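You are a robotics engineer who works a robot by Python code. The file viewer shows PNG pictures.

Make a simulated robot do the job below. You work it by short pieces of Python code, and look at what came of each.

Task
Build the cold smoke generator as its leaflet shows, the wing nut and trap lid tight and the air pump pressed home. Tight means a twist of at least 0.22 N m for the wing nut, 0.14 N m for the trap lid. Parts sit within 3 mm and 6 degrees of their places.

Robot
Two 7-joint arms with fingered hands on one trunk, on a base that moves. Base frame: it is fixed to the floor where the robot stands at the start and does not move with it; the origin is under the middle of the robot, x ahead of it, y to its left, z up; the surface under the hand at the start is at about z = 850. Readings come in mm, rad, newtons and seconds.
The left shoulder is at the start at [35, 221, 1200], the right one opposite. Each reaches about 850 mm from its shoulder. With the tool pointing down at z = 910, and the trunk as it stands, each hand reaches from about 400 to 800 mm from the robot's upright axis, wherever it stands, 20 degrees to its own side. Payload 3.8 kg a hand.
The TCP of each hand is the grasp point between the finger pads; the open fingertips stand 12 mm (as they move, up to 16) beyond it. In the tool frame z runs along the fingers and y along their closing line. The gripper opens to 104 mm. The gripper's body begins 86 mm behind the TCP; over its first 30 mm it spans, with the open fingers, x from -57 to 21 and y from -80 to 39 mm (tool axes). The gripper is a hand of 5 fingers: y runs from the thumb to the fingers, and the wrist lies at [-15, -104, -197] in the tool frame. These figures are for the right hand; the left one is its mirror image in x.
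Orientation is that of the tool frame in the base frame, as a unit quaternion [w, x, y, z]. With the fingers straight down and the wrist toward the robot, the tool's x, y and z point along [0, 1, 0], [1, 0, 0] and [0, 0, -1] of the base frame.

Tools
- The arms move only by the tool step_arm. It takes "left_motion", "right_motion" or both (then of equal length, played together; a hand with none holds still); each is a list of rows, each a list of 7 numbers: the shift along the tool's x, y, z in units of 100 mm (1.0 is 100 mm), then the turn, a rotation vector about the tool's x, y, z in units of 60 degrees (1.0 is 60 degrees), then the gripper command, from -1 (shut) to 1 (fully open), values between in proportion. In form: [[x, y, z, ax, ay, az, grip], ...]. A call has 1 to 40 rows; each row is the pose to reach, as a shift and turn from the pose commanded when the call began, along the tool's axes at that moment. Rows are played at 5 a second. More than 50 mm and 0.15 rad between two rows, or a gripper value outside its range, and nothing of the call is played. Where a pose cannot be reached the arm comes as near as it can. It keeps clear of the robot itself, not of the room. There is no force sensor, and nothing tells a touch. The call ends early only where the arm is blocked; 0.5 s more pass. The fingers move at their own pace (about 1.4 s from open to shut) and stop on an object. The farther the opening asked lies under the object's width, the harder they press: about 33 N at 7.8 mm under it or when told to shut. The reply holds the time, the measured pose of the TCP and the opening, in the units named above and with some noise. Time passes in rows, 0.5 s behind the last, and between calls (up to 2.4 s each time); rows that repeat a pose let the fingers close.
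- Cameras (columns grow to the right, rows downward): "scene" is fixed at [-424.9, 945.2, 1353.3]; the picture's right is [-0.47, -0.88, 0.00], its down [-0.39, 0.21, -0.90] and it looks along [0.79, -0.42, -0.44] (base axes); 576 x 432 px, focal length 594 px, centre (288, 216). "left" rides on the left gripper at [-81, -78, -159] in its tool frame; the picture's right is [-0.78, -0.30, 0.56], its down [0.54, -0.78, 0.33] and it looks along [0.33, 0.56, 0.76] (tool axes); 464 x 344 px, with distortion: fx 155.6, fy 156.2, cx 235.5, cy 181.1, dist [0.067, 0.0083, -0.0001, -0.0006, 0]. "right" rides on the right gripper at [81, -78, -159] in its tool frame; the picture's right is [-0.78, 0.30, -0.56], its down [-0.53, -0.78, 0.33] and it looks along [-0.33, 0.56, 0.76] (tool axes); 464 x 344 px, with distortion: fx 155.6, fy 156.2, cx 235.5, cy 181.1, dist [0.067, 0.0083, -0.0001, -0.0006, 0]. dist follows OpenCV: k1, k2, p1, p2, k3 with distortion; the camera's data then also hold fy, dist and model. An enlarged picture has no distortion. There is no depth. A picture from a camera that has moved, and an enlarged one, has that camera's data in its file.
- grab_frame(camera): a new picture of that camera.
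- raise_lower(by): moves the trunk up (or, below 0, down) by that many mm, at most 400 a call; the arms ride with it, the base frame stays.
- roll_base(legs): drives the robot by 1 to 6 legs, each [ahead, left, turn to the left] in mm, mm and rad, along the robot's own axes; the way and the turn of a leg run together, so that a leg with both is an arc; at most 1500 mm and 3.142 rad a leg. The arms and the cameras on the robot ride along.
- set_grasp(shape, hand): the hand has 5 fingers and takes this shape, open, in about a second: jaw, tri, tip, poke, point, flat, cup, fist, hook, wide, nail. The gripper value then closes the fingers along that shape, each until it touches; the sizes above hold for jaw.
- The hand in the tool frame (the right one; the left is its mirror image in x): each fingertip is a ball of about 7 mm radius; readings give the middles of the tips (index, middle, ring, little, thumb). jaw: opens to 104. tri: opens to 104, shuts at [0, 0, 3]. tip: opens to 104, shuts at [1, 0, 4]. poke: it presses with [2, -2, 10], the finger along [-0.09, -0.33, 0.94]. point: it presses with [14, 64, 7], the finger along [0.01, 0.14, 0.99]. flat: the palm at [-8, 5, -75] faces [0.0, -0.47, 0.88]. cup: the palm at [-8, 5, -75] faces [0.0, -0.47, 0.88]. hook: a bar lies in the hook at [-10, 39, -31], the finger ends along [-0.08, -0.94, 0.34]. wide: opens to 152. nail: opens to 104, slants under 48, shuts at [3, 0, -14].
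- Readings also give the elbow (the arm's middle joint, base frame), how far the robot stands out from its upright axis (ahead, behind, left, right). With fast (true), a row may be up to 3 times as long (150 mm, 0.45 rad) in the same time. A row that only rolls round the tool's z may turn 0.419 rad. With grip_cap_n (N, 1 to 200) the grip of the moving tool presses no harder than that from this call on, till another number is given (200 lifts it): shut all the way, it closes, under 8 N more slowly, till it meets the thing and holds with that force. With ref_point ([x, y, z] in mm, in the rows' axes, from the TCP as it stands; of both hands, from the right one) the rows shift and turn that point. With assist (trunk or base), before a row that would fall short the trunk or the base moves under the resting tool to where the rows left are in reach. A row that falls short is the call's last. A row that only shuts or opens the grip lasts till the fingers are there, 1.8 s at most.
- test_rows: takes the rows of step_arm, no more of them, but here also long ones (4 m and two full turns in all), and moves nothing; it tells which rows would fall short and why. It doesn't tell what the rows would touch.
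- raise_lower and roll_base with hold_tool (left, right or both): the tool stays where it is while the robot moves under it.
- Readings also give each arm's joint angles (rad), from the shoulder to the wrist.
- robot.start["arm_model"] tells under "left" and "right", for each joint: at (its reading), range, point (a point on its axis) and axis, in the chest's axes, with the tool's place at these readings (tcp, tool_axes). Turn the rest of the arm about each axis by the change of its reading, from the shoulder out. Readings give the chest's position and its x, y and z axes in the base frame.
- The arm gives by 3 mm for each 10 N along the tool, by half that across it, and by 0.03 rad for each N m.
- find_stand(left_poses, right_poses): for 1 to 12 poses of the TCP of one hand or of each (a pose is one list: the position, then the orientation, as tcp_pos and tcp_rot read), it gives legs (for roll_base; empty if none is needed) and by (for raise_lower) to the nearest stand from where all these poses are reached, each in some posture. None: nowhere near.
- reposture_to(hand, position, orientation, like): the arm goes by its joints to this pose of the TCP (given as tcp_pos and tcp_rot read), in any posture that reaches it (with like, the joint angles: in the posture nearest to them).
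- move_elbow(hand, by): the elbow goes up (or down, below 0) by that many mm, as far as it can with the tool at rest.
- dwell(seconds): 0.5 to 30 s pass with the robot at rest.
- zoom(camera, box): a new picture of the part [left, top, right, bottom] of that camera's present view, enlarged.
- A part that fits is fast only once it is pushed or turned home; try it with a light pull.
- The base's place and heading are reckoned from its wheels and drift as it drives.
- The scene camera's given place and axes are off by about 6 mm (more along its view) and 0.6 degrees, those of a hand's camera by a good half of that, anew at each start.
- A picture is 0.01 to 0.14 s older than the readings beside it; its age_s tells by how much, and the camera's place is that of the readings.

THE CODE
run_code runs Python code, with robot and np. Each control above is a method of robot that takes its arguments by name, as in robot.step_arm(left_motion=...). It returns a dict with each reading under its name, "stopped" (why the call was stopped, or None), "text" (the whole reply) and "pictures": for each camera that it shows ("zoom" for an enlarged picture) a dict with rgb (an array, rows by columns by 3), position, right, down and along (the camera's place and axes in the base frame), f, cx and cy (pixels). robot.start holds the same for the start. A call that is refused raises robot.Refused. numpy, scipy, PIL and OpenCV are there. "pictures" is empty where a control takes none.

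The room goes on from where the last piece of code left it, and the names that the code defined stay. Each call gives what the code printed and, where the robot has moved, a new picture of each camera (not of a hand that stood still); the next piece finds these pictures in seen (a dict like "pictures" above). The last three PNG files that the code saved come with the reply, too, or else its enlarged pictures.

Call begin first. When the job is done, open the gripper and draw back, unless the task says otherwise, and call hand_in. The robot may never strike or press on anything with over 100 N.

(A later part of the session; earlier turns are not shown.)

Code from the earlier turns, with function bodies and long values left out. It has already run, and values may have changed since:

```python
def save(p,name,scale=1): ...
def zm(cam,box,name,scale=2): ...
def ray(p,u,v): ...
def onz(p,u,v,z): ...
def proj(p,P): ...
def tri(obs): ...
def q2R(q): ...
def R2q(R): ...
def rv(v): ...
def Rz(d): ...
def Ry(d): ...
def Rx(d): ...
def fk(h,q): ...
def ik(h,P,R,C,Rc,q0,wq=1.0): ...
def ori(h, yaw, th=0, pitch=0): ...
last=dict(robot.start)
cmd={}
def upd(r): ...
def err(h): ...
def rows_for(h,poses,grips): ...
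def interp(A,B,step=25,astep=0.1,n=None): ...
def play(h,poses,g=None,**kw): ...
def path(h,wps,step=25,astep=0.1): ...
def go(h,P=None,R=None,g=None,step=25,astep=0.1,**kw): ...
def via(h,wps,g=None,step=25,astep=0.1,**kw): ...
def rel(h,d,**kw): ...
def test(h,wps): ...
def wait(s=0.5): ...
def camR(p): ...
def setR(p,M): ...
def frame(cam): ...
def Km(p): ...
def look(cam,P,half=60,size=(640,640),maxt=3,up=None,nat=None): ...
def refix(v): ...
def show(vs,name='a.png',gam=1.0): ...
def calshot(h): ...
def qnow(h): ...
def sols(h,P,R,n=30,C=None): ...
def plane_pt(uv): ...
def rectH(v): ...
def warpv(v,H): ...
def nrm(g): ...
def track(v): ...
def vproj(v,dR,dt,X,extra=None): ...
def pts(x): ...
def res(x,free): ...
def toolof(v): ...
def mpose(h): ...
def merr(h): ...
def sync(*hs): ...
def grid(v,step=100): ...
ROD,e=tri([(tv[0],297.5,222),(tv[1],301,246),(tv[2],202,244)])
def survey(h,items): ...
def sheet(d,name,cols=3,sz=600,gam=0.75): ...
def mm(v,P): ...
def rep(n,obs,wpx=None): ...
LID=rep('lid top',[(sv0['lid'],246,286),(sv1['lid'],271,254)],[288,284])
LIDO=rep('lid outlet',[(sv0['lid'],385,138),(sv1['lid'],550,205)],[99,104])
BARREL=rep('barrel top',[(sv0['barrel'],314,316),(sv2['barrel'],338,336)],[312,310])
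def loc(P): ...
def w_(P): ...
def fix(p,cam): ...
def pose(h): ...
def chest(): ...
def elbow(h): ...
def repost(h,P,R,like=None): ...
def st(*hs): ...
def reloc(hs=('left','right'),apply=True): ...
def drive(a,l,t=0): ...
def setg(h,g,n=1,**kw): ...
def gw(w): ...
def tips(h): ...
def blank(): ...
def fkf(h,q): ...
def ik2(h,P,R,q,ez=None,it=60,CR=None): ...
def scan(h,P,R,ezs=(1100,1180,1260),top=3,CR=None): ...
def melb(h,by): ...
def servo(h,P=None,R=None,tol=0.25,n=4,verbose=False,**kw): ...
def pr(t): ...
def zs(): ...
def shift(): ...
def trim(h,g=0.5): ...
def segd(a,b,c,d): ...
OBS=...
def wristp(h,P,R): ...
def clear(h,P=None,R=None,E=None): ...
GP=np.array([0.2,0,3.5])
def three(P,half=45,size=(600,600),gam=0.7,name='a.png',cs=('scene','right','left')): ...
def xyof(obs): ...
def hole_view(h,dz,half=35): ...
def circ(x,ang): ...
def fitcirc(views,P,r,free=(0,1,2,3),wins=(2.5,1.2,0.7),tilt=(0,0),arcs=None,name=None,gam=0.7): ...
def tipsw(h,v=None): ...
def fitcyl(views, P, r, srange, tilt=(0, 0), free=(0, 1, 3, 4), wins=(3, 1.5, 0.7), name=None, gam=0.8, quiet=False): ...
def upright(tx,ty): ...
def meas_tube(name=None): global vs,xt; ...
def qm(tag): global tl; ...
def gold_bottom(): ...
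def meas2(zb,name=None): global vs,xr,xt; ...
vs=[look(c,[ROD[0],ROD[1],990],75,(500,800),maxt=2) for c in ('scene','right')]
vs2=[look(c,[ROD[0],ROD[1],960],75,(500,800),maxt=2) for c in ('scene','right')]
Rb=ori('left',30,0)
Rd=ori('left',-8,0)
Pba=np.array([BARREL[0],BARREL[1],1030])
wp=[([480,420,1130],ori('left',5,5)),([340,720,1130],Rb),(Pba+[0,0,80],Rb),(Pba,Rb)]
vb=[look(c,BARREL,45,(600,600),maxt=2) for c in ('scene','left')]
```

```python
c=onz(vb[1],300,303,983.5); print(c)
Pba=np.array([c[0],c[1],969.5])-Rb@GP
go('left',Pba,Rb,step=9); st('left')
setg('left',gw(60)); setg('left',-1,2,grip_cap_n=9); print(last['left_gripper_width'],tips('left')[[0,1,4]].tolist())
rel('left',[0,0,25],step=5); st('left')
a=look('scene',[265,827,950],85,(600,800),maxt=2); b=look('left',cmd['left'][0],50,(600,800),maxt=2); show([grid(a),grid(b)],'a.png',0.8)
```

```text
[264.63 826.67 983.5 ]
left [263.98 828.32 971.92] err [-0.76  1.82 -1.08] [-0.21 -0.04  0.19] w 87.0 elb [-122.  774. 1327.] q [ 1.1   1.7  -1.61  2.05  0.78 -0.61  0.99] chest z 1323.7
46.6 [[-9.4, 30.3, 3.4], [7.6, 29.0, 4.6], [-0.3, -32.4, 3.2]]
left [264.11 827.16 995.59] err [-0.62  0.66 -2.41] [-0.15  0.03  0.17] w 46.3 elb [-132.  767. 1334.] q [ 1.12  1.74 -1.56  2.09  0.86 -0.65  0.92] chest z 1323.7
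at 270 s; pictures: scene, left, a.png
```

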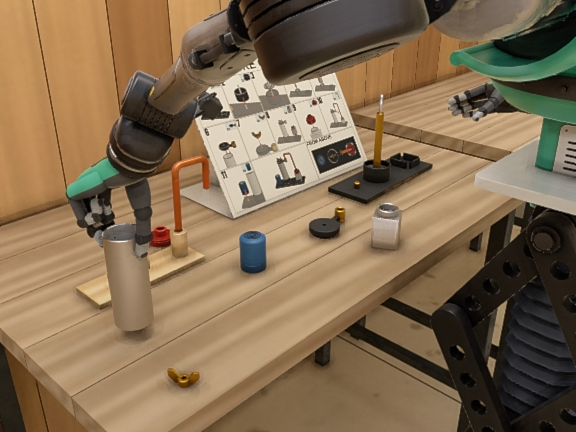

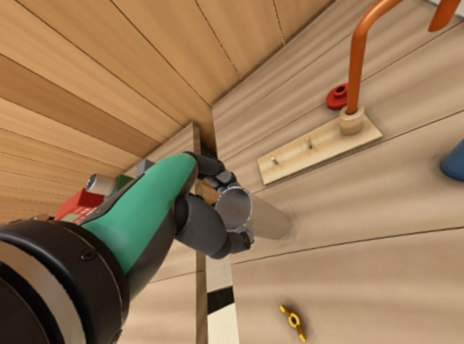

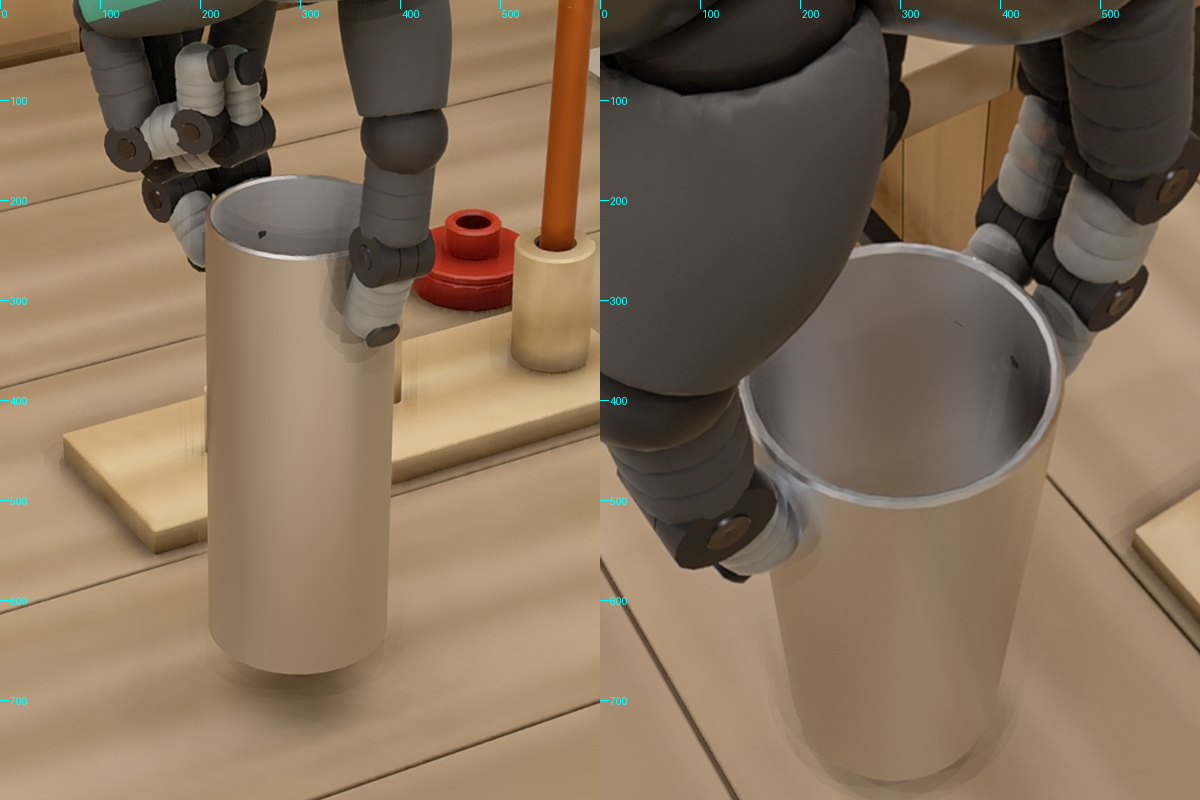

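```python
Pd=np.array([557.6,224.7,1190])
wp=[([300,780,1100],Rb),([350,680,1190],ori('left',20,0)),([480,420,1190],ori('left',5,0)),(Pd,Rd)]
print(test('left',wp+[(Pd-[0,0,182],Rd)]))
```

```text
every row is in reach
left fingertips at the last pose, as now bent (base frame): [[588.0, 216.0, 1002.0], [590.0, 232.0, 1002.0], [558.0, 253.0, 1071.0], [559.0, 265.0, 1076.0], [528.0, 232.0, 1003.0]]
at 270 s; pictures: scene
```

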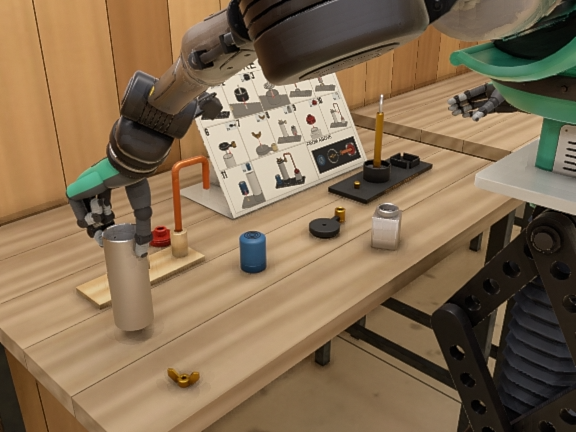

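```python
via('left',wp[:2],step=18); st('left')
via('left',wp[2:],step=18); trim('left',.5); st('left')
vs=[look(c,[ROD[0],ROD[1],1100],80,(600,800),maxt=2) for c in ('scene','right')]
xt=fitcyl(vs,[557.6,224.7,1066],26.2,[(3,95),(3,40)],wins=(5,3,1.5,.7),free=(0,1,2,3,4),name='a.png')
```

```text
left [ 351.85  681.35 1189.85] err [ 1.85  1.35 -0.15] [0.1  0.18 0.19] w 46.2 elb [ -45.  793. 1326.] q [ 1.42  1.43 -1.21  2.28  1.19 -1.32  0.89] chest z 1328.4
left [ 559.59  224.65 1184.97] err [ 0.99 -0.03 -2.52] [0.1  0.09 0.1 ] w 46.1 elb [ 274.  524. 1357.] q [ 1.69 -0.16 -1.52  1.25  1.13 -1.26  1.  ] chest z 1325.7
cyl at z=1066.0 [559.28 224.36  26.34] tilt deg [ 0.24 -0.45] med res 0.07 114
at 281 s; pictures: scene, left, a.png
```

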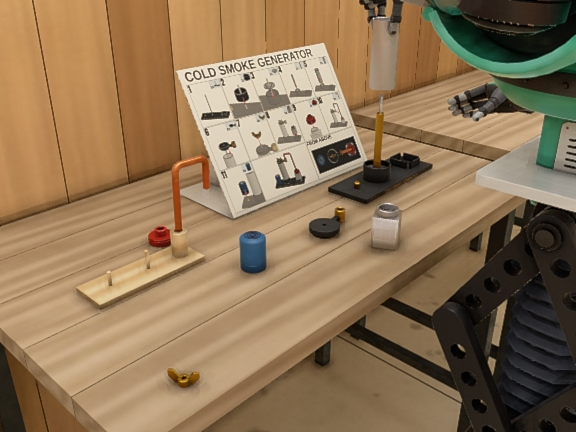

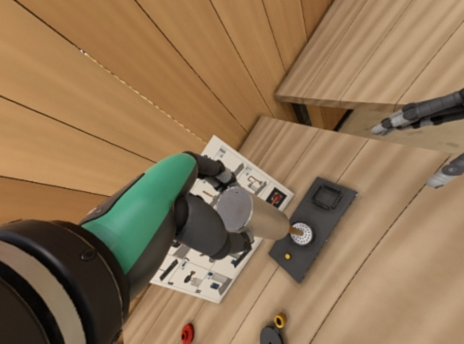

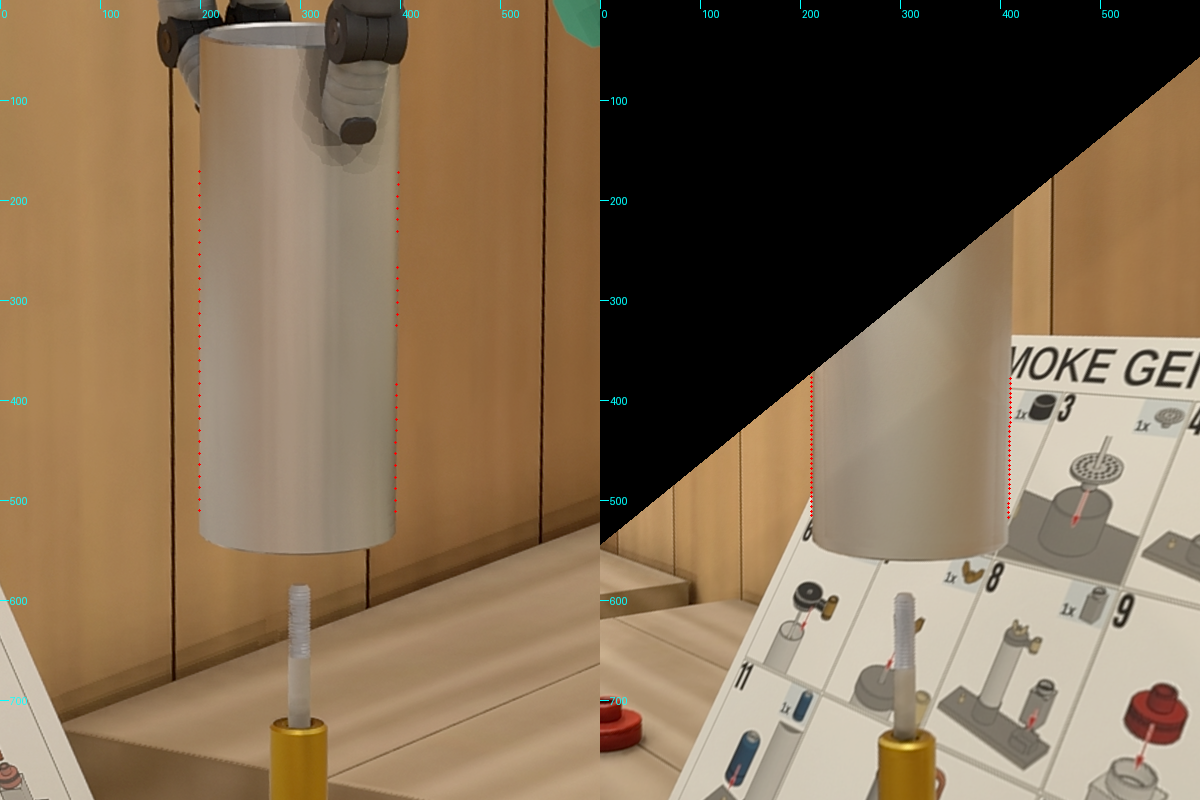

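```python
rel('left',[-1.3,0.3,-40],step=10); rel('left',[0,0,-119],step=14); st('left'); zb=904
def meas3(zb,name='a.png'):
    global vs,xt,xc
    vs=[look(c,[ROD[0],ROD[1],915],48,(600,700),maxt=2) for c in ('scene','right')]
    xc=fitcyl(vs,[557.6,224.7,880],29.7,(-11,11),free=(0,1,2),wins=(2,1.2,.6),name='b.png')
    xt=fitcyl(vs,[xt[0],xt[1],zb],26.3,(8,60),tilt=xt[3:],wins=(3,1.5,.7),name=name); print('  off',xt[:2]-xc[:2]); return xt[:2]-xc[:2]
xt[:2]=[558,224.7]; d=meas3(zb)
```

```text
left [ 559.59  225.91 1028.87] err [2.3  0.94 0.39] [-0.04  0.1   0.15] w 45.9 elb [ 269.  523. 1263.] q [ 1.37 -0.16 -1.63  1.22  0.82 -1.11  1.07] chest z 1325.7
cyl at z=880.0 [557.65 224.3   29.87] tilt deg [0. 0.] med res 0.09 119
cyl at z=904.0 [559.66 228.77  26.3 ] tilt deg [ 0.14 -1.68] med res 0.09 116
  off [2.01 4.47]
at 284 s; pictures: scene, left, b.png, a.png
```

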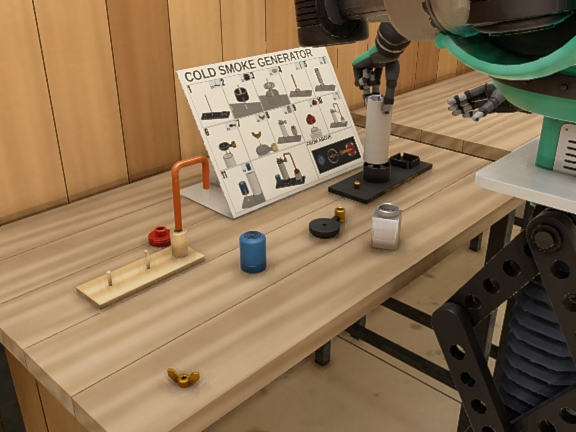

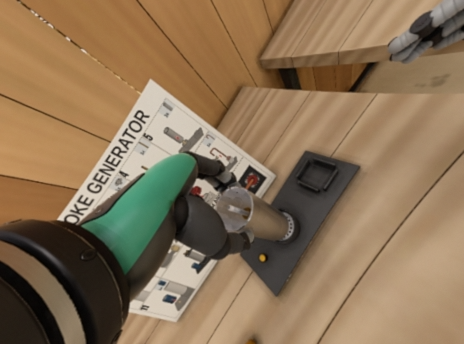

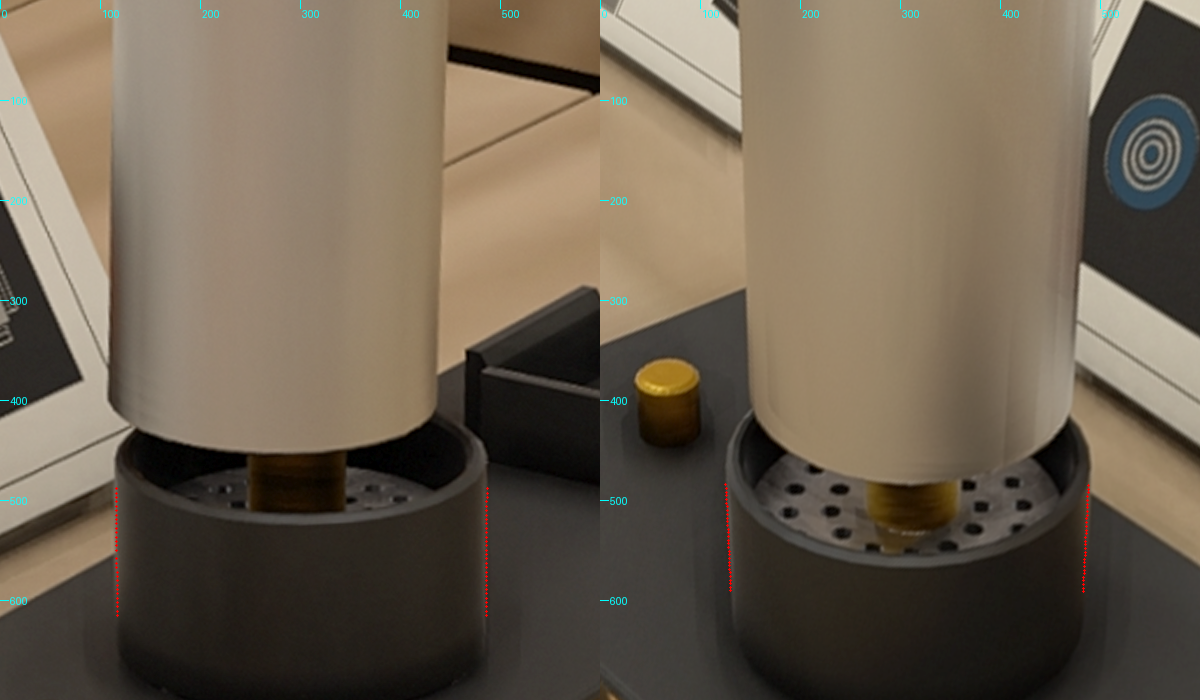

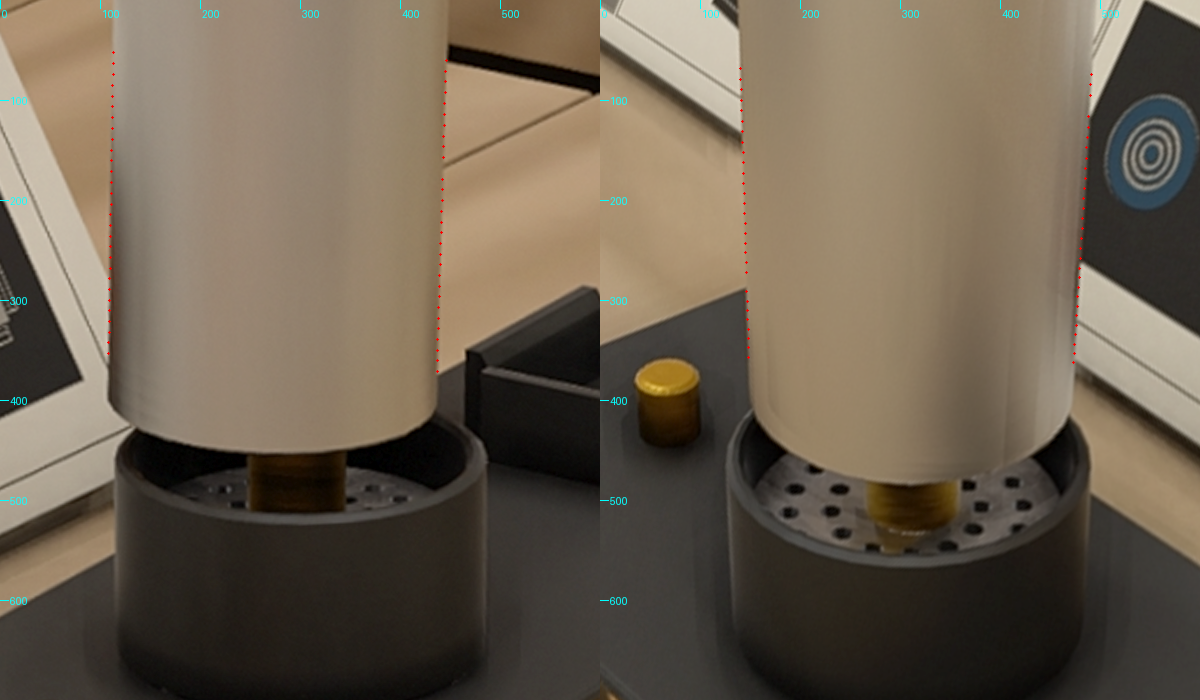

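```python
zb=907
def correct(h,xt,zb,target,dz=0,gain=1.0,rot=True,**kw):
    P,R=cmd[h]; B=np.array([xt[0],xt[1],zb]); dR=upright(*(xt[3:]*gain)) if rot else np.eye(3)
    Bn=B+np.r_[(np.array(target[:2])-B[:2])*gain,dz]
    go(h,Bn+dR@(P-B),dR@R,step=3,astep=0.02,**kw)
correct('left',xt,zb,xc,-8); zb-=8; xt[:2]=xc[:2]; xt[3:]=0
for i in range(5):
    d=meas3(zb)
    if np.linalg.norm(d)<0.7: break
    correct('left',xt,zb,xc,0,0.8,rot=False); xt[:2]-=d*.8
st('left')
```

```text
cyl at z=880.0 [557.68 224.33  29.91] tilt deg [0. 0.] med res 0.09 120
cyl at z=899.0 [558.19 223.98  26.3 ] tilt deg [-0.51  0.39] med res 0.09 117
  off [ 0.51 -0.34]
left [ 556.66  224.45 1021.15] err [1.66 0.4  0.61] [ 0.16 -0.42  0.04] w 44.9 elb [ 268.  530. 1258.] q [ 1.35 -0.14 -1.64  1.24  0.8  -1.09  1.1 ] chest z 1325.7
at 285 s; pictures: scene, left, b.png, a.png
```

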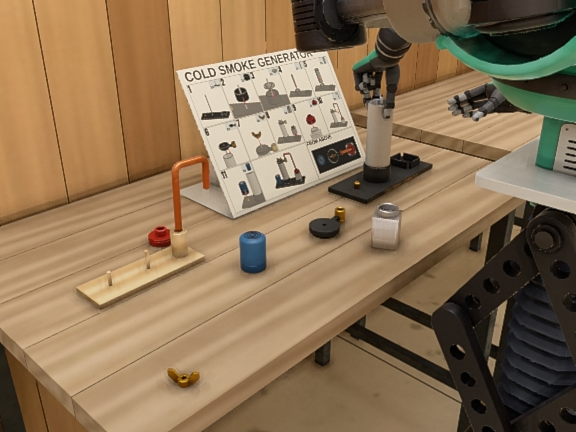

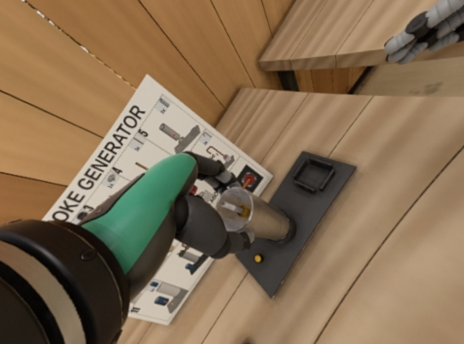

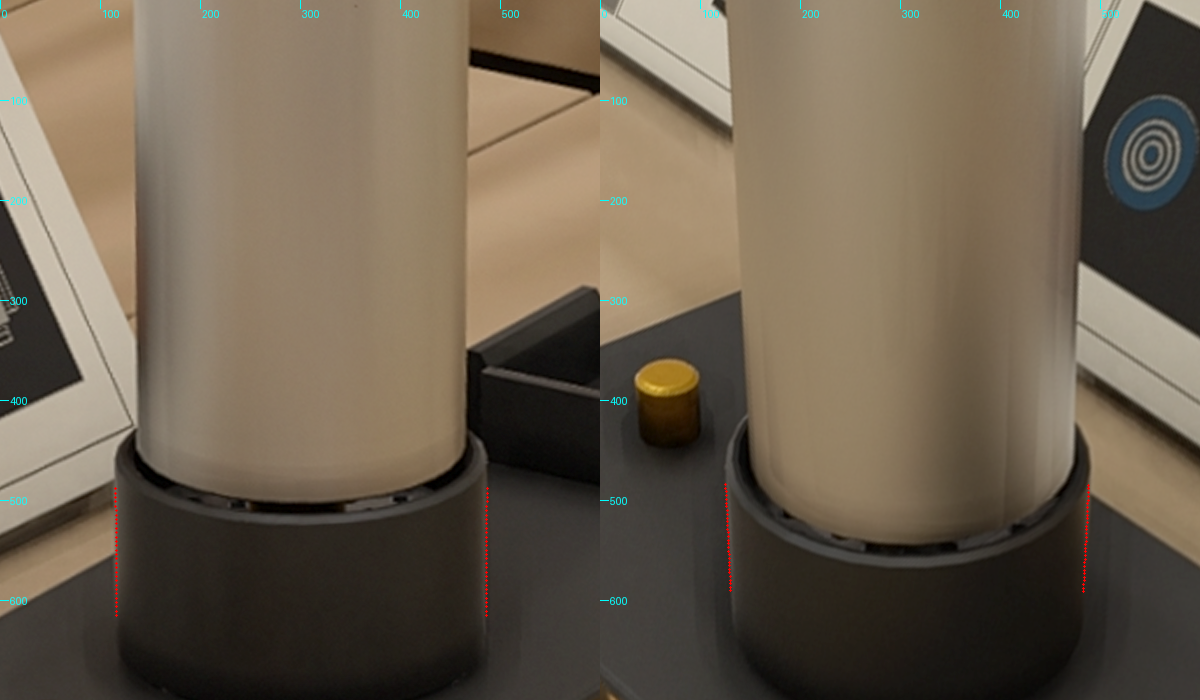

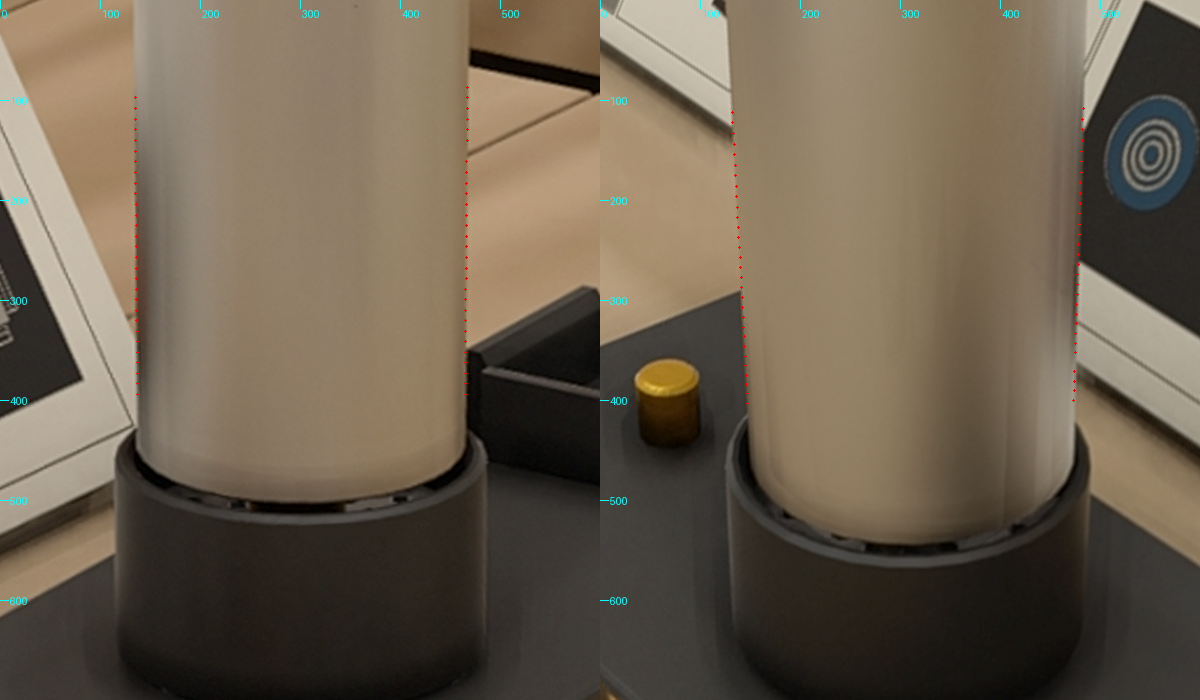

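```python
rel('left',[-0.3,0.2,-5],step=1.25); st('left')
rel('left',[0.3,-0.3,-7.5],step=1.5); st('left')
d=meas3(886)
vt=[look(c,[ROD[0],ROD[1],1020],45,(600,600),maxt=2) for c in ('scene','right')]; show([grid(v) for v in vt],'c.png')
```

```text
left [ 555.42  225.32 1016.41] err [0.73 1.06 0.87] [ 0.17 -0.25  0.19] w 44.9 elb [ 264.  526. 1242.] q [ 1.29 -0.14 -1.59  1.24  0.74 -1.1   1.07] chest z 1327.0
left [ 556.1   225.34 1009.3 ] err [1.11 1.38 1.26] [ 0.11 -0.36  0.12] w 44.9 elb [ 262.  525. 1244.] q [ 1.28 -0.14 -1.6   1.23  0.73 -1.09  1.07] chest z 1327.0
cyl at z=880.0 [557.61 224.39  29.94] tilt deg [0. 0.] med res 0.08 117
cyl at z=886.0 [557.89 224.03  26.3 ] tilt deg [-0.52  0.37] med res 0.10 119
  off [ 0.28 -0.37]
at 288 s; pictures: scene, left, b.png, a.png, c.png
```

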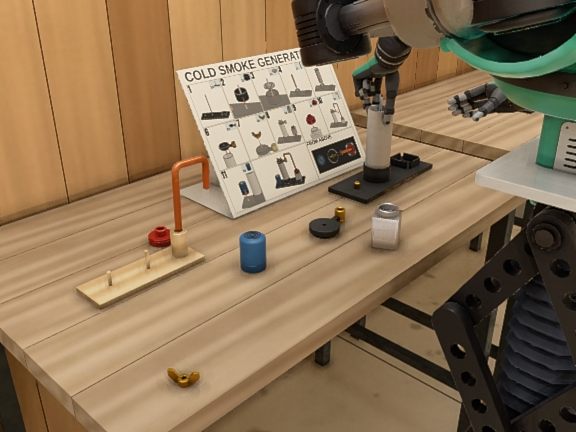

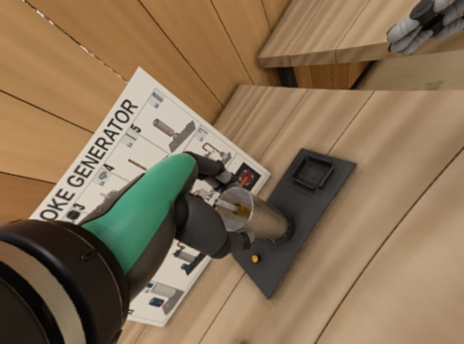

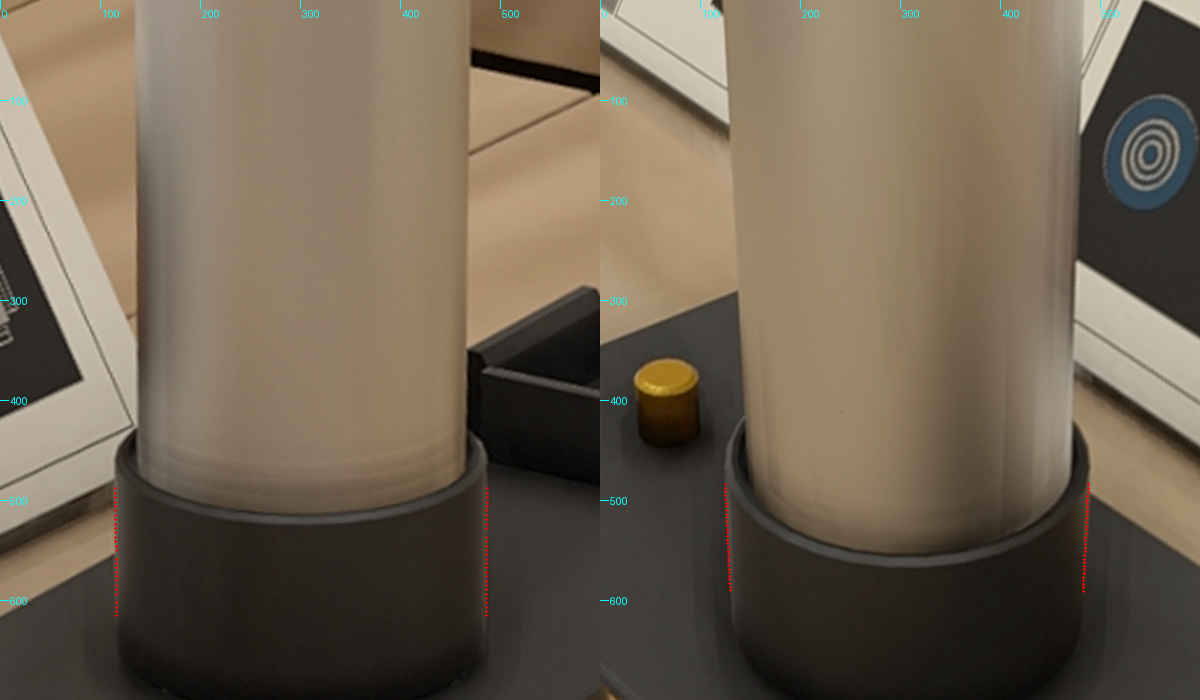

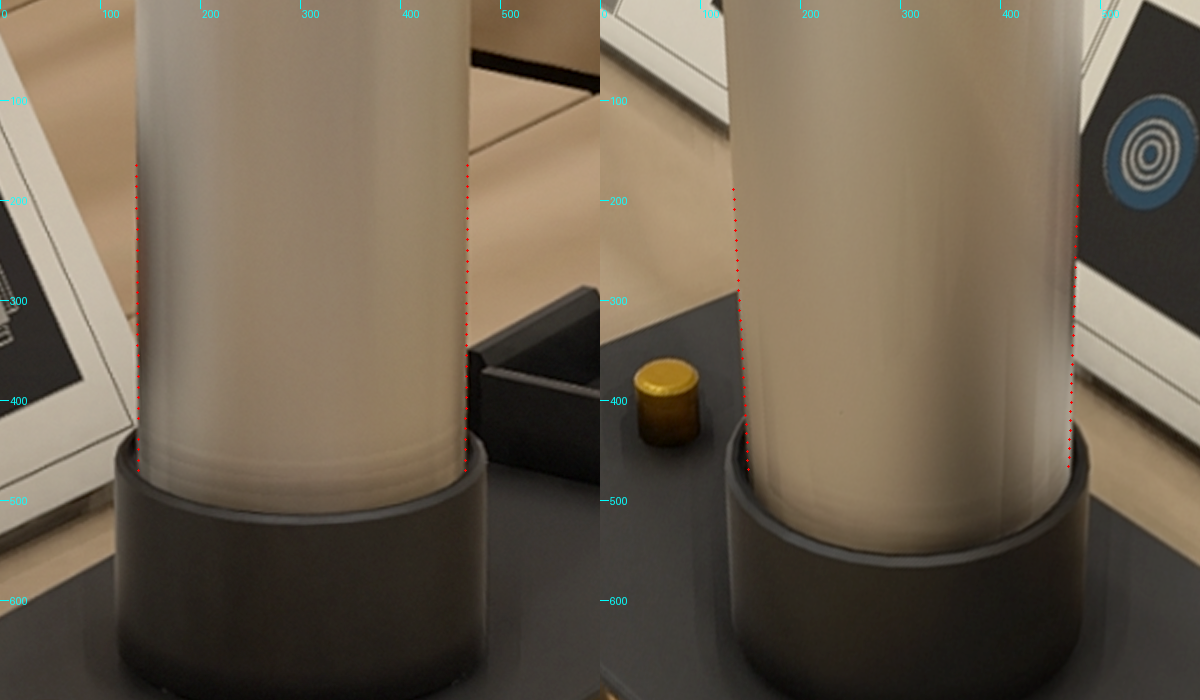

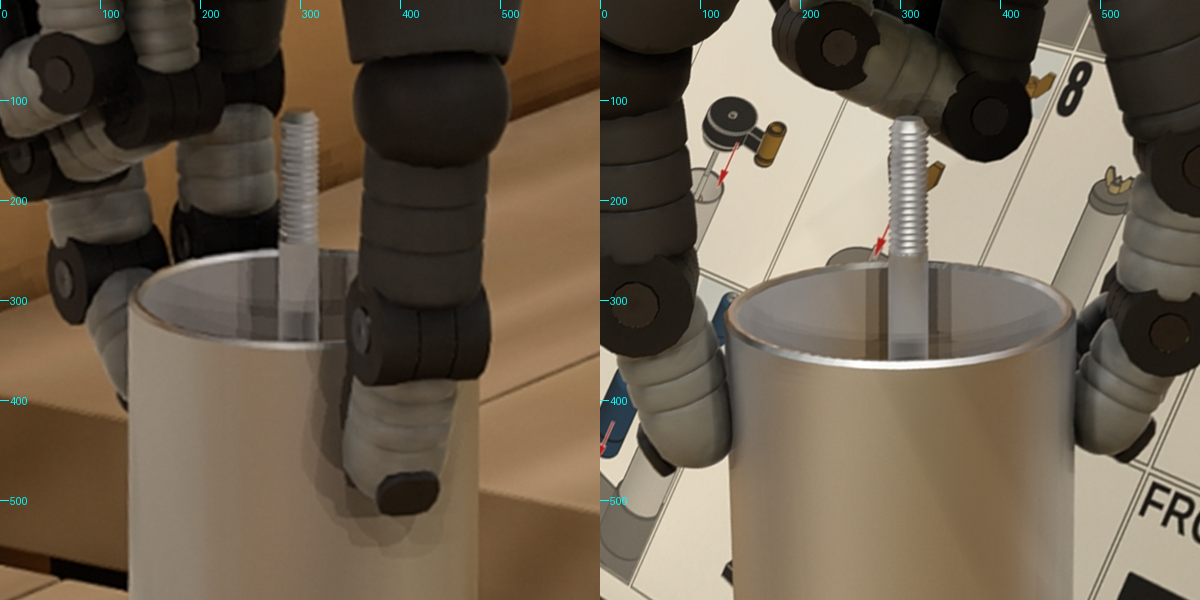

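```python
rel('left',[0.6,-0.5,-0.6]); setg('left',gw(80),2); rel('left',[0,0,90],step=15); trim('left',.5)
vt=[look(c,[ROD[0],ROD[1],1020],45,(600,600),maxt=2) for c in ('scene','right')]; show([grid(v) for v in vt],'c.png')
Rl=ori('left',-1.5,0)
wp=[([LID[0],LID[1],1100],Rl),([LID[0],LID[1],930],Rl)]
print(test('left',wp+[([LID[0],LID[1],864],Rl)]))
del OBS['barrel'],OBS['brass']; OBS['stack']=(np.array([*ROD[:2],860]),np.array([*ROD[:2],1035]),30)
```

```text
every row is in reach
left fingertips at the last pose, as now bent (base frame): [[454.0, 435.0, 860.0], [454.0, 453.0, 860.0], [401.0, 471.0, 919.0], [399.0, 482.0, 926.0], [359.0, 447.0, 861.0]]
at 292 s; pictures: scene, left, c.png
```

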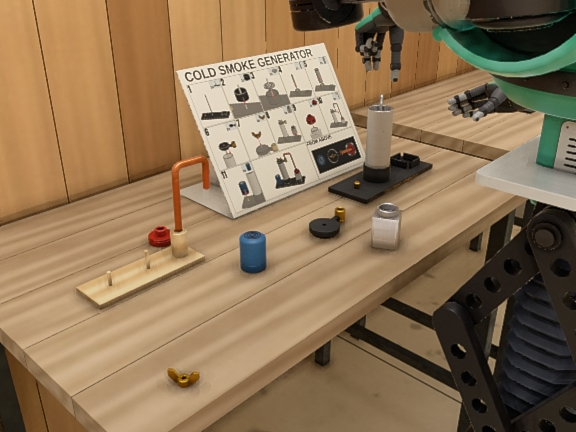

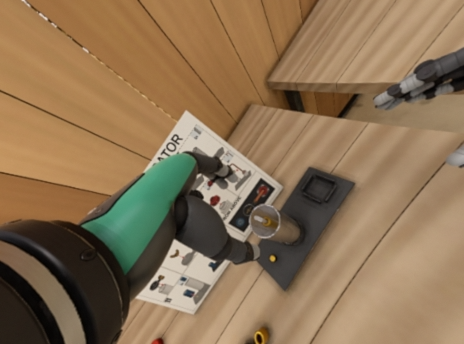

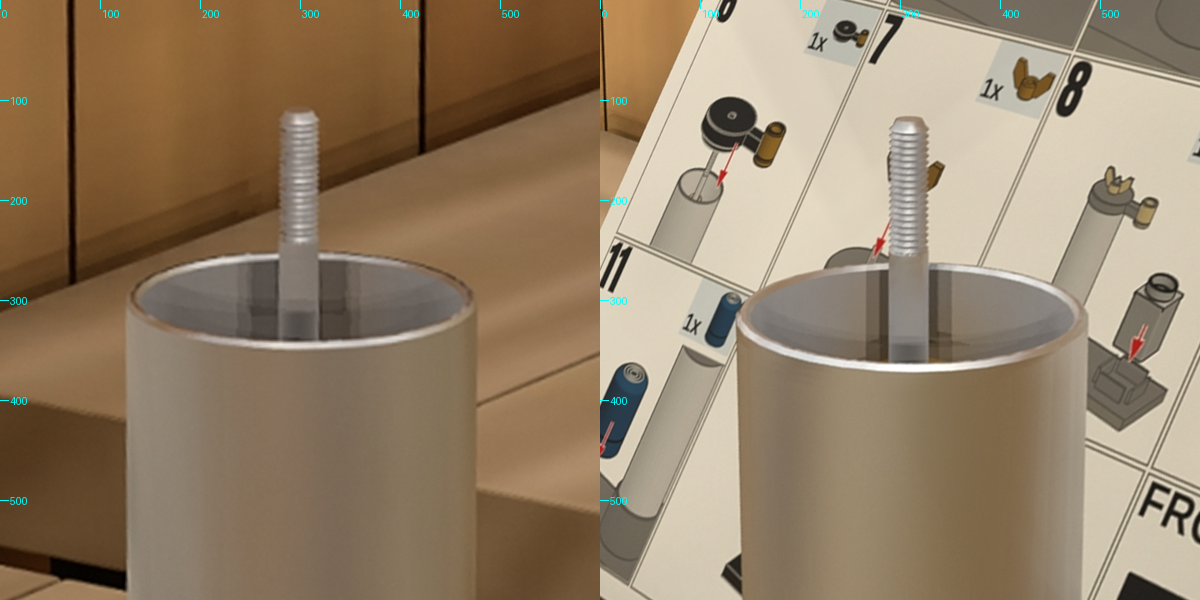

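```python
via('left',wp,g=gw(82),step=22); trim('left',.5); st('left')
vb=[look(c,(LID+LIDO)/2,65,(700,600),maxt=2) for c in ('scene','left')]
xl=fitcirc([vb[1]],LID,28.5,free=(0,1),arcs=[(75,180)],name='a.png'); show(grid(vb[0]),'b.png',.7)
```

```text
left [406.54 445.46 929.06] err [-0.13  1.05 -0.47] [ 0.01  0.17 -0.05] w 83.5 elb [ 130.  727. 1212.] q [ 1.11  0.7  -1.71  2.03  0.42 -1.08  1.27] chest z 1327.7
circle [406.57 443.43 867.39  28.5 ] tilt [0. 0.] med res 0.05 52
at 297 s; pictures: scene, left, a.png, b.png
```

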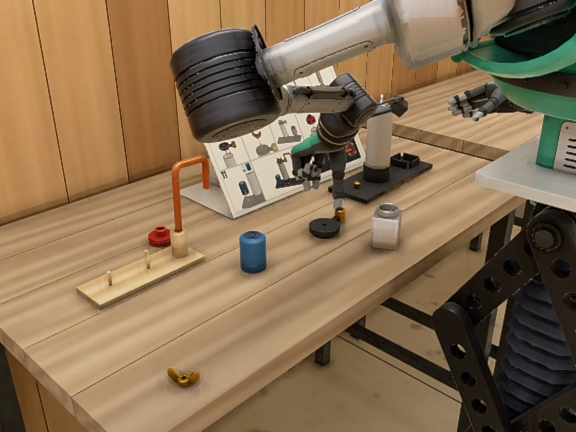

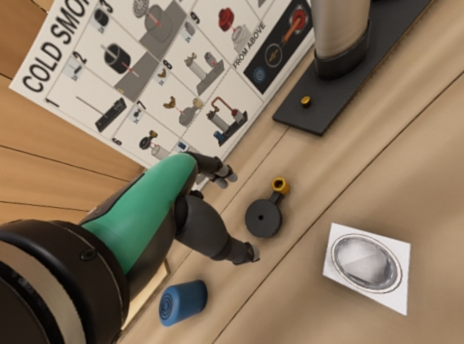

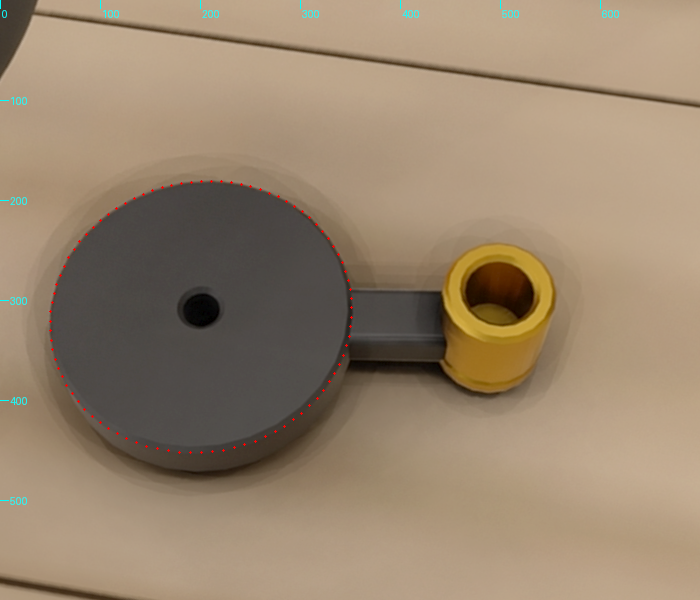

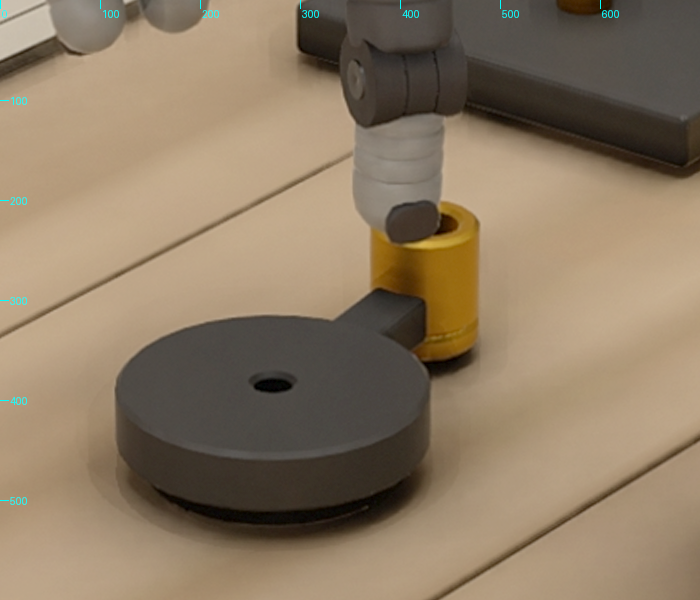

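```python
c=onz(vb[1],200,307,867.4); o=onz(vb[1],501,289,877.5); print(c,o,np.degrees(np.arctan2(*(o-c)[1::-1])),np.linalg.norm((o-c)[:2]))
Pl=np.array([c[0],c[1],861.8])-Rl@GP
go('left',Pl+[0,0,15],Rl,step=12); trim('left',.4); go('left',Pl,Rl,step=5); st('left'); clear('left')
setg('left',gw(64)); setg('left',-1,2,grip_cap_n=8); print(last['left_gripper_width'],tips('left')[[0,1,4]].tolist())
rel('left',[0,0,30],step=5); st('left')
vb=[look(c,(LID+LIDO)/2+[0,0,28],65,(700,600),maxt=2) for c in ('scene','left')]; show([grid(v) for v in vb],'a.png',.7)
```

```text
[406.96 444.   867.4 ] [433.09 394.53 877.5 ] -62.16303143220207 55.94879096303757
left [408.62 443.44 865.55] err [ 1.66 -0.36  0.25] [ 0.07 -0.32 -0.13] w 83.5 elb [ 134.  714. 1190.] q [ 1.02  0.64 -1.78  1.87  0.27 -0.98  1.34] chest z 1327.7
clearance [('fore-pipe2', 194), ('cam-stack', 209), ('fore-pipe1', 217), ('cam-rod', 236)]
49.8 [[-9.9, 31.3, 4.6], [9.3, 29.4, 4.2], [0.1, -36.4, 3.3]]
left [407.57 444.   895.1 ] err [ 0.61  0.2  -0.2 ] [ 0.14 -0.36 -0.01] w 49.8 elb [ 132.  721. 1198.] q [ 1.06  0.67 -1.75  1.95  0.32 -1.03  1.31] chest z 1327.7
at 304 s; pictures: scene, left, a.png
```

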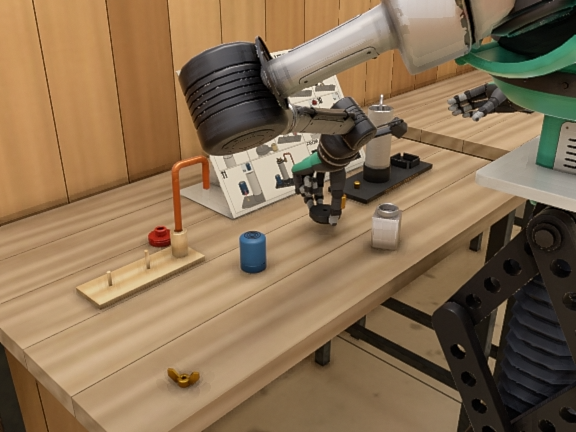

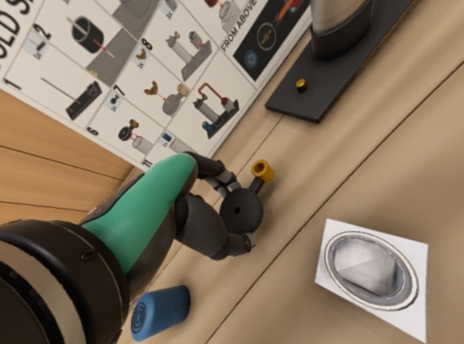

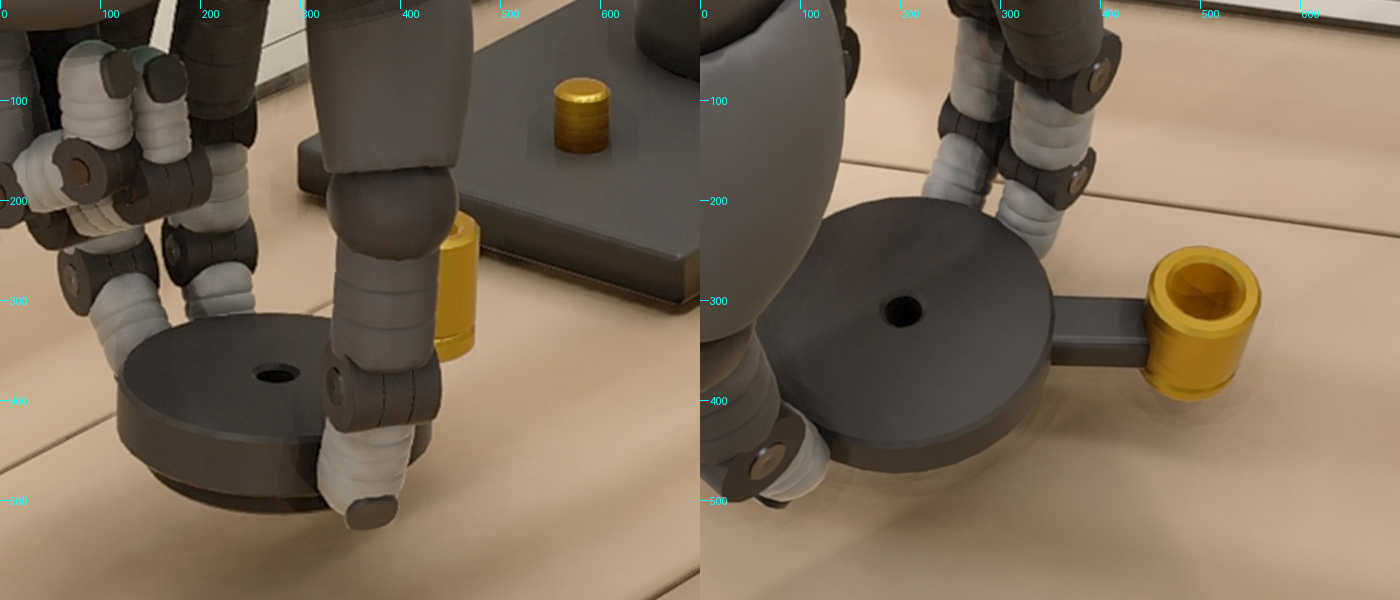

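```python
Rd=ori('left',-7.8,0)
via('left',[([420,430,1085],Rl),(np.array([558,224.7,1076])-Rd@GP,Rd)],step=20); trim('left',.5); st('left')
Pq=cmd['left'][0]+Rd@GP+[0,0,5]
vs=[look(c,Pq+[8,-20,-8],58,(640,600),maxt=2) for c in ('scene','right','left')]; show([grid(v) for v in vs],'a.png',.65)
```

```text
left [ 557.01  223.31 1078.56] err [-0.48 -0.6  -0.47] [0.1  0.09 0.19] w 49.4 elb [ 273.  526. 1278.] q [ 1.4  -0.15 -1.52  1.26  0.84 -1.22  1.03] chest z 1326.5
at 309 s; pictures: scene, left, a.png
```

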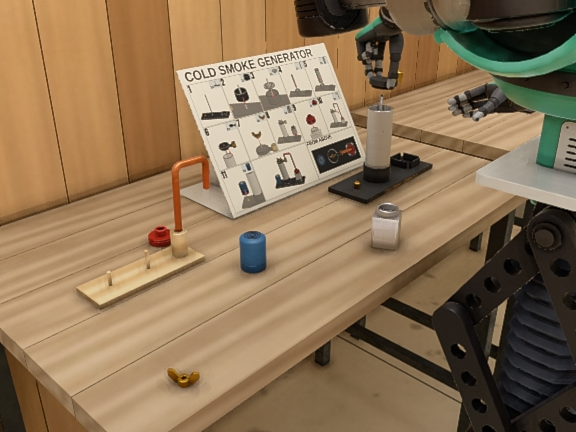

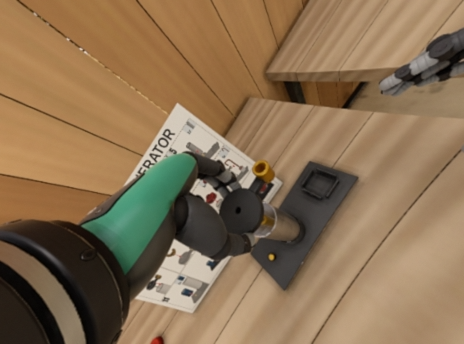

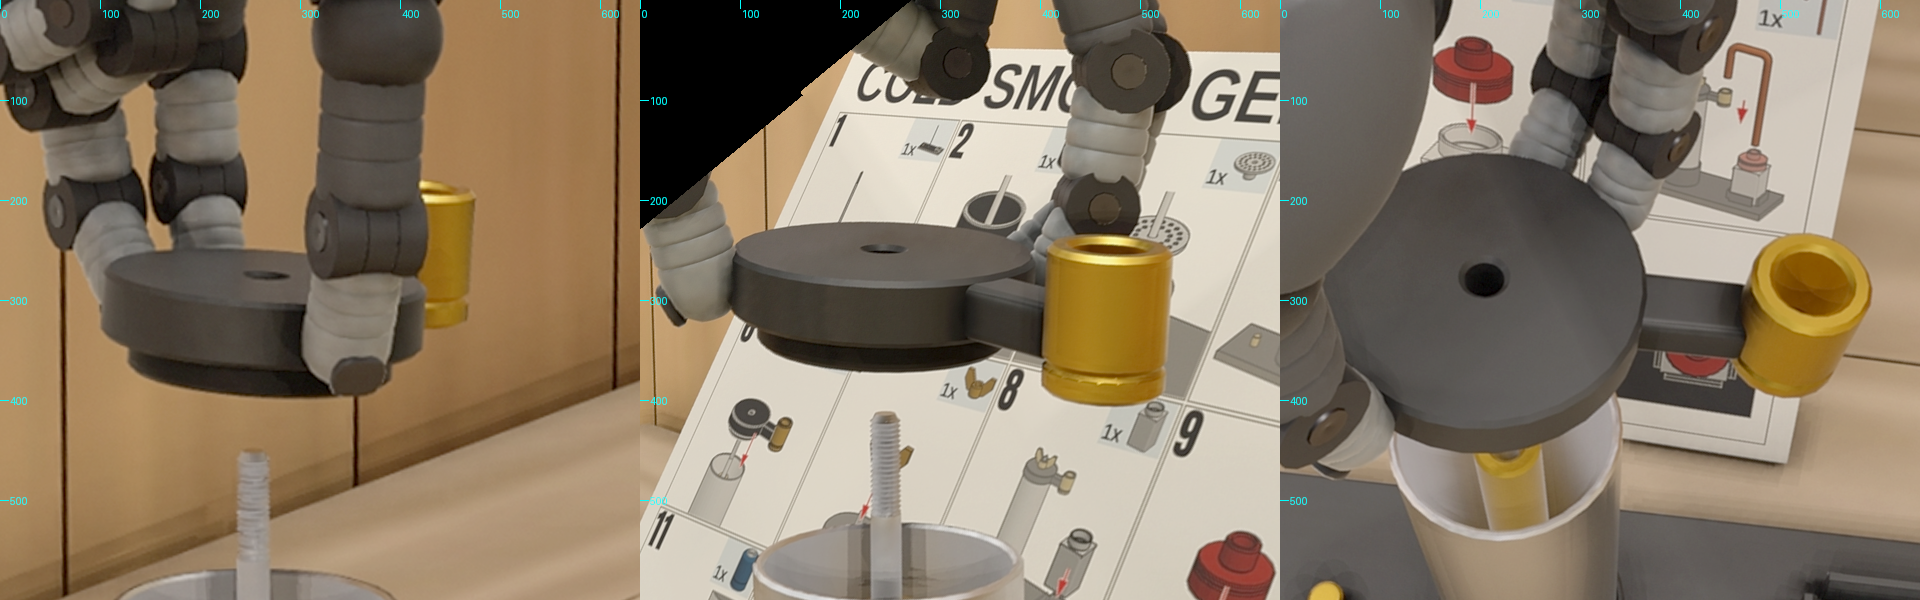

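```python
Hc,e=tri([(vs[0],265,273),(vs[1],244,248),(vs[2],205,279)]); Oc,e2=tri([(vs[1],470,246),(vs[2],530,280)]); print(Hc,e,Oc,e2)
dd=Oc-Hc; print('yaw',np.degrees(np.arctan2(dd[1],dd[0])),'sag',np.degrees(np.arctan2(dd[2],np.linalg.norm(dd[:2]))-np.arctan2(10.1,56)))
xl=fitcirc(vs,Hc,27.8,free=(0,1,2,3,4,5),tilt=(-0.01,-0.08),wins=(1.5,1,.6),arcs=[(100,180),(100,180),(100,180)],name='a.png',gam=.6)
```

```text
[ 556.53  222.01 1080.57] [1.27, 0.44, 1.23] [ 578.93  170.55 1085.46] [0.59, 0.59]
yaw -66.47384478465013 sag -5.23988570911219
circle [ 556.38  222.28 1080.78   26.88] tilt [ 0.09 -3.15] med res 0.08 77
at 309 s; pictures: a.png
```

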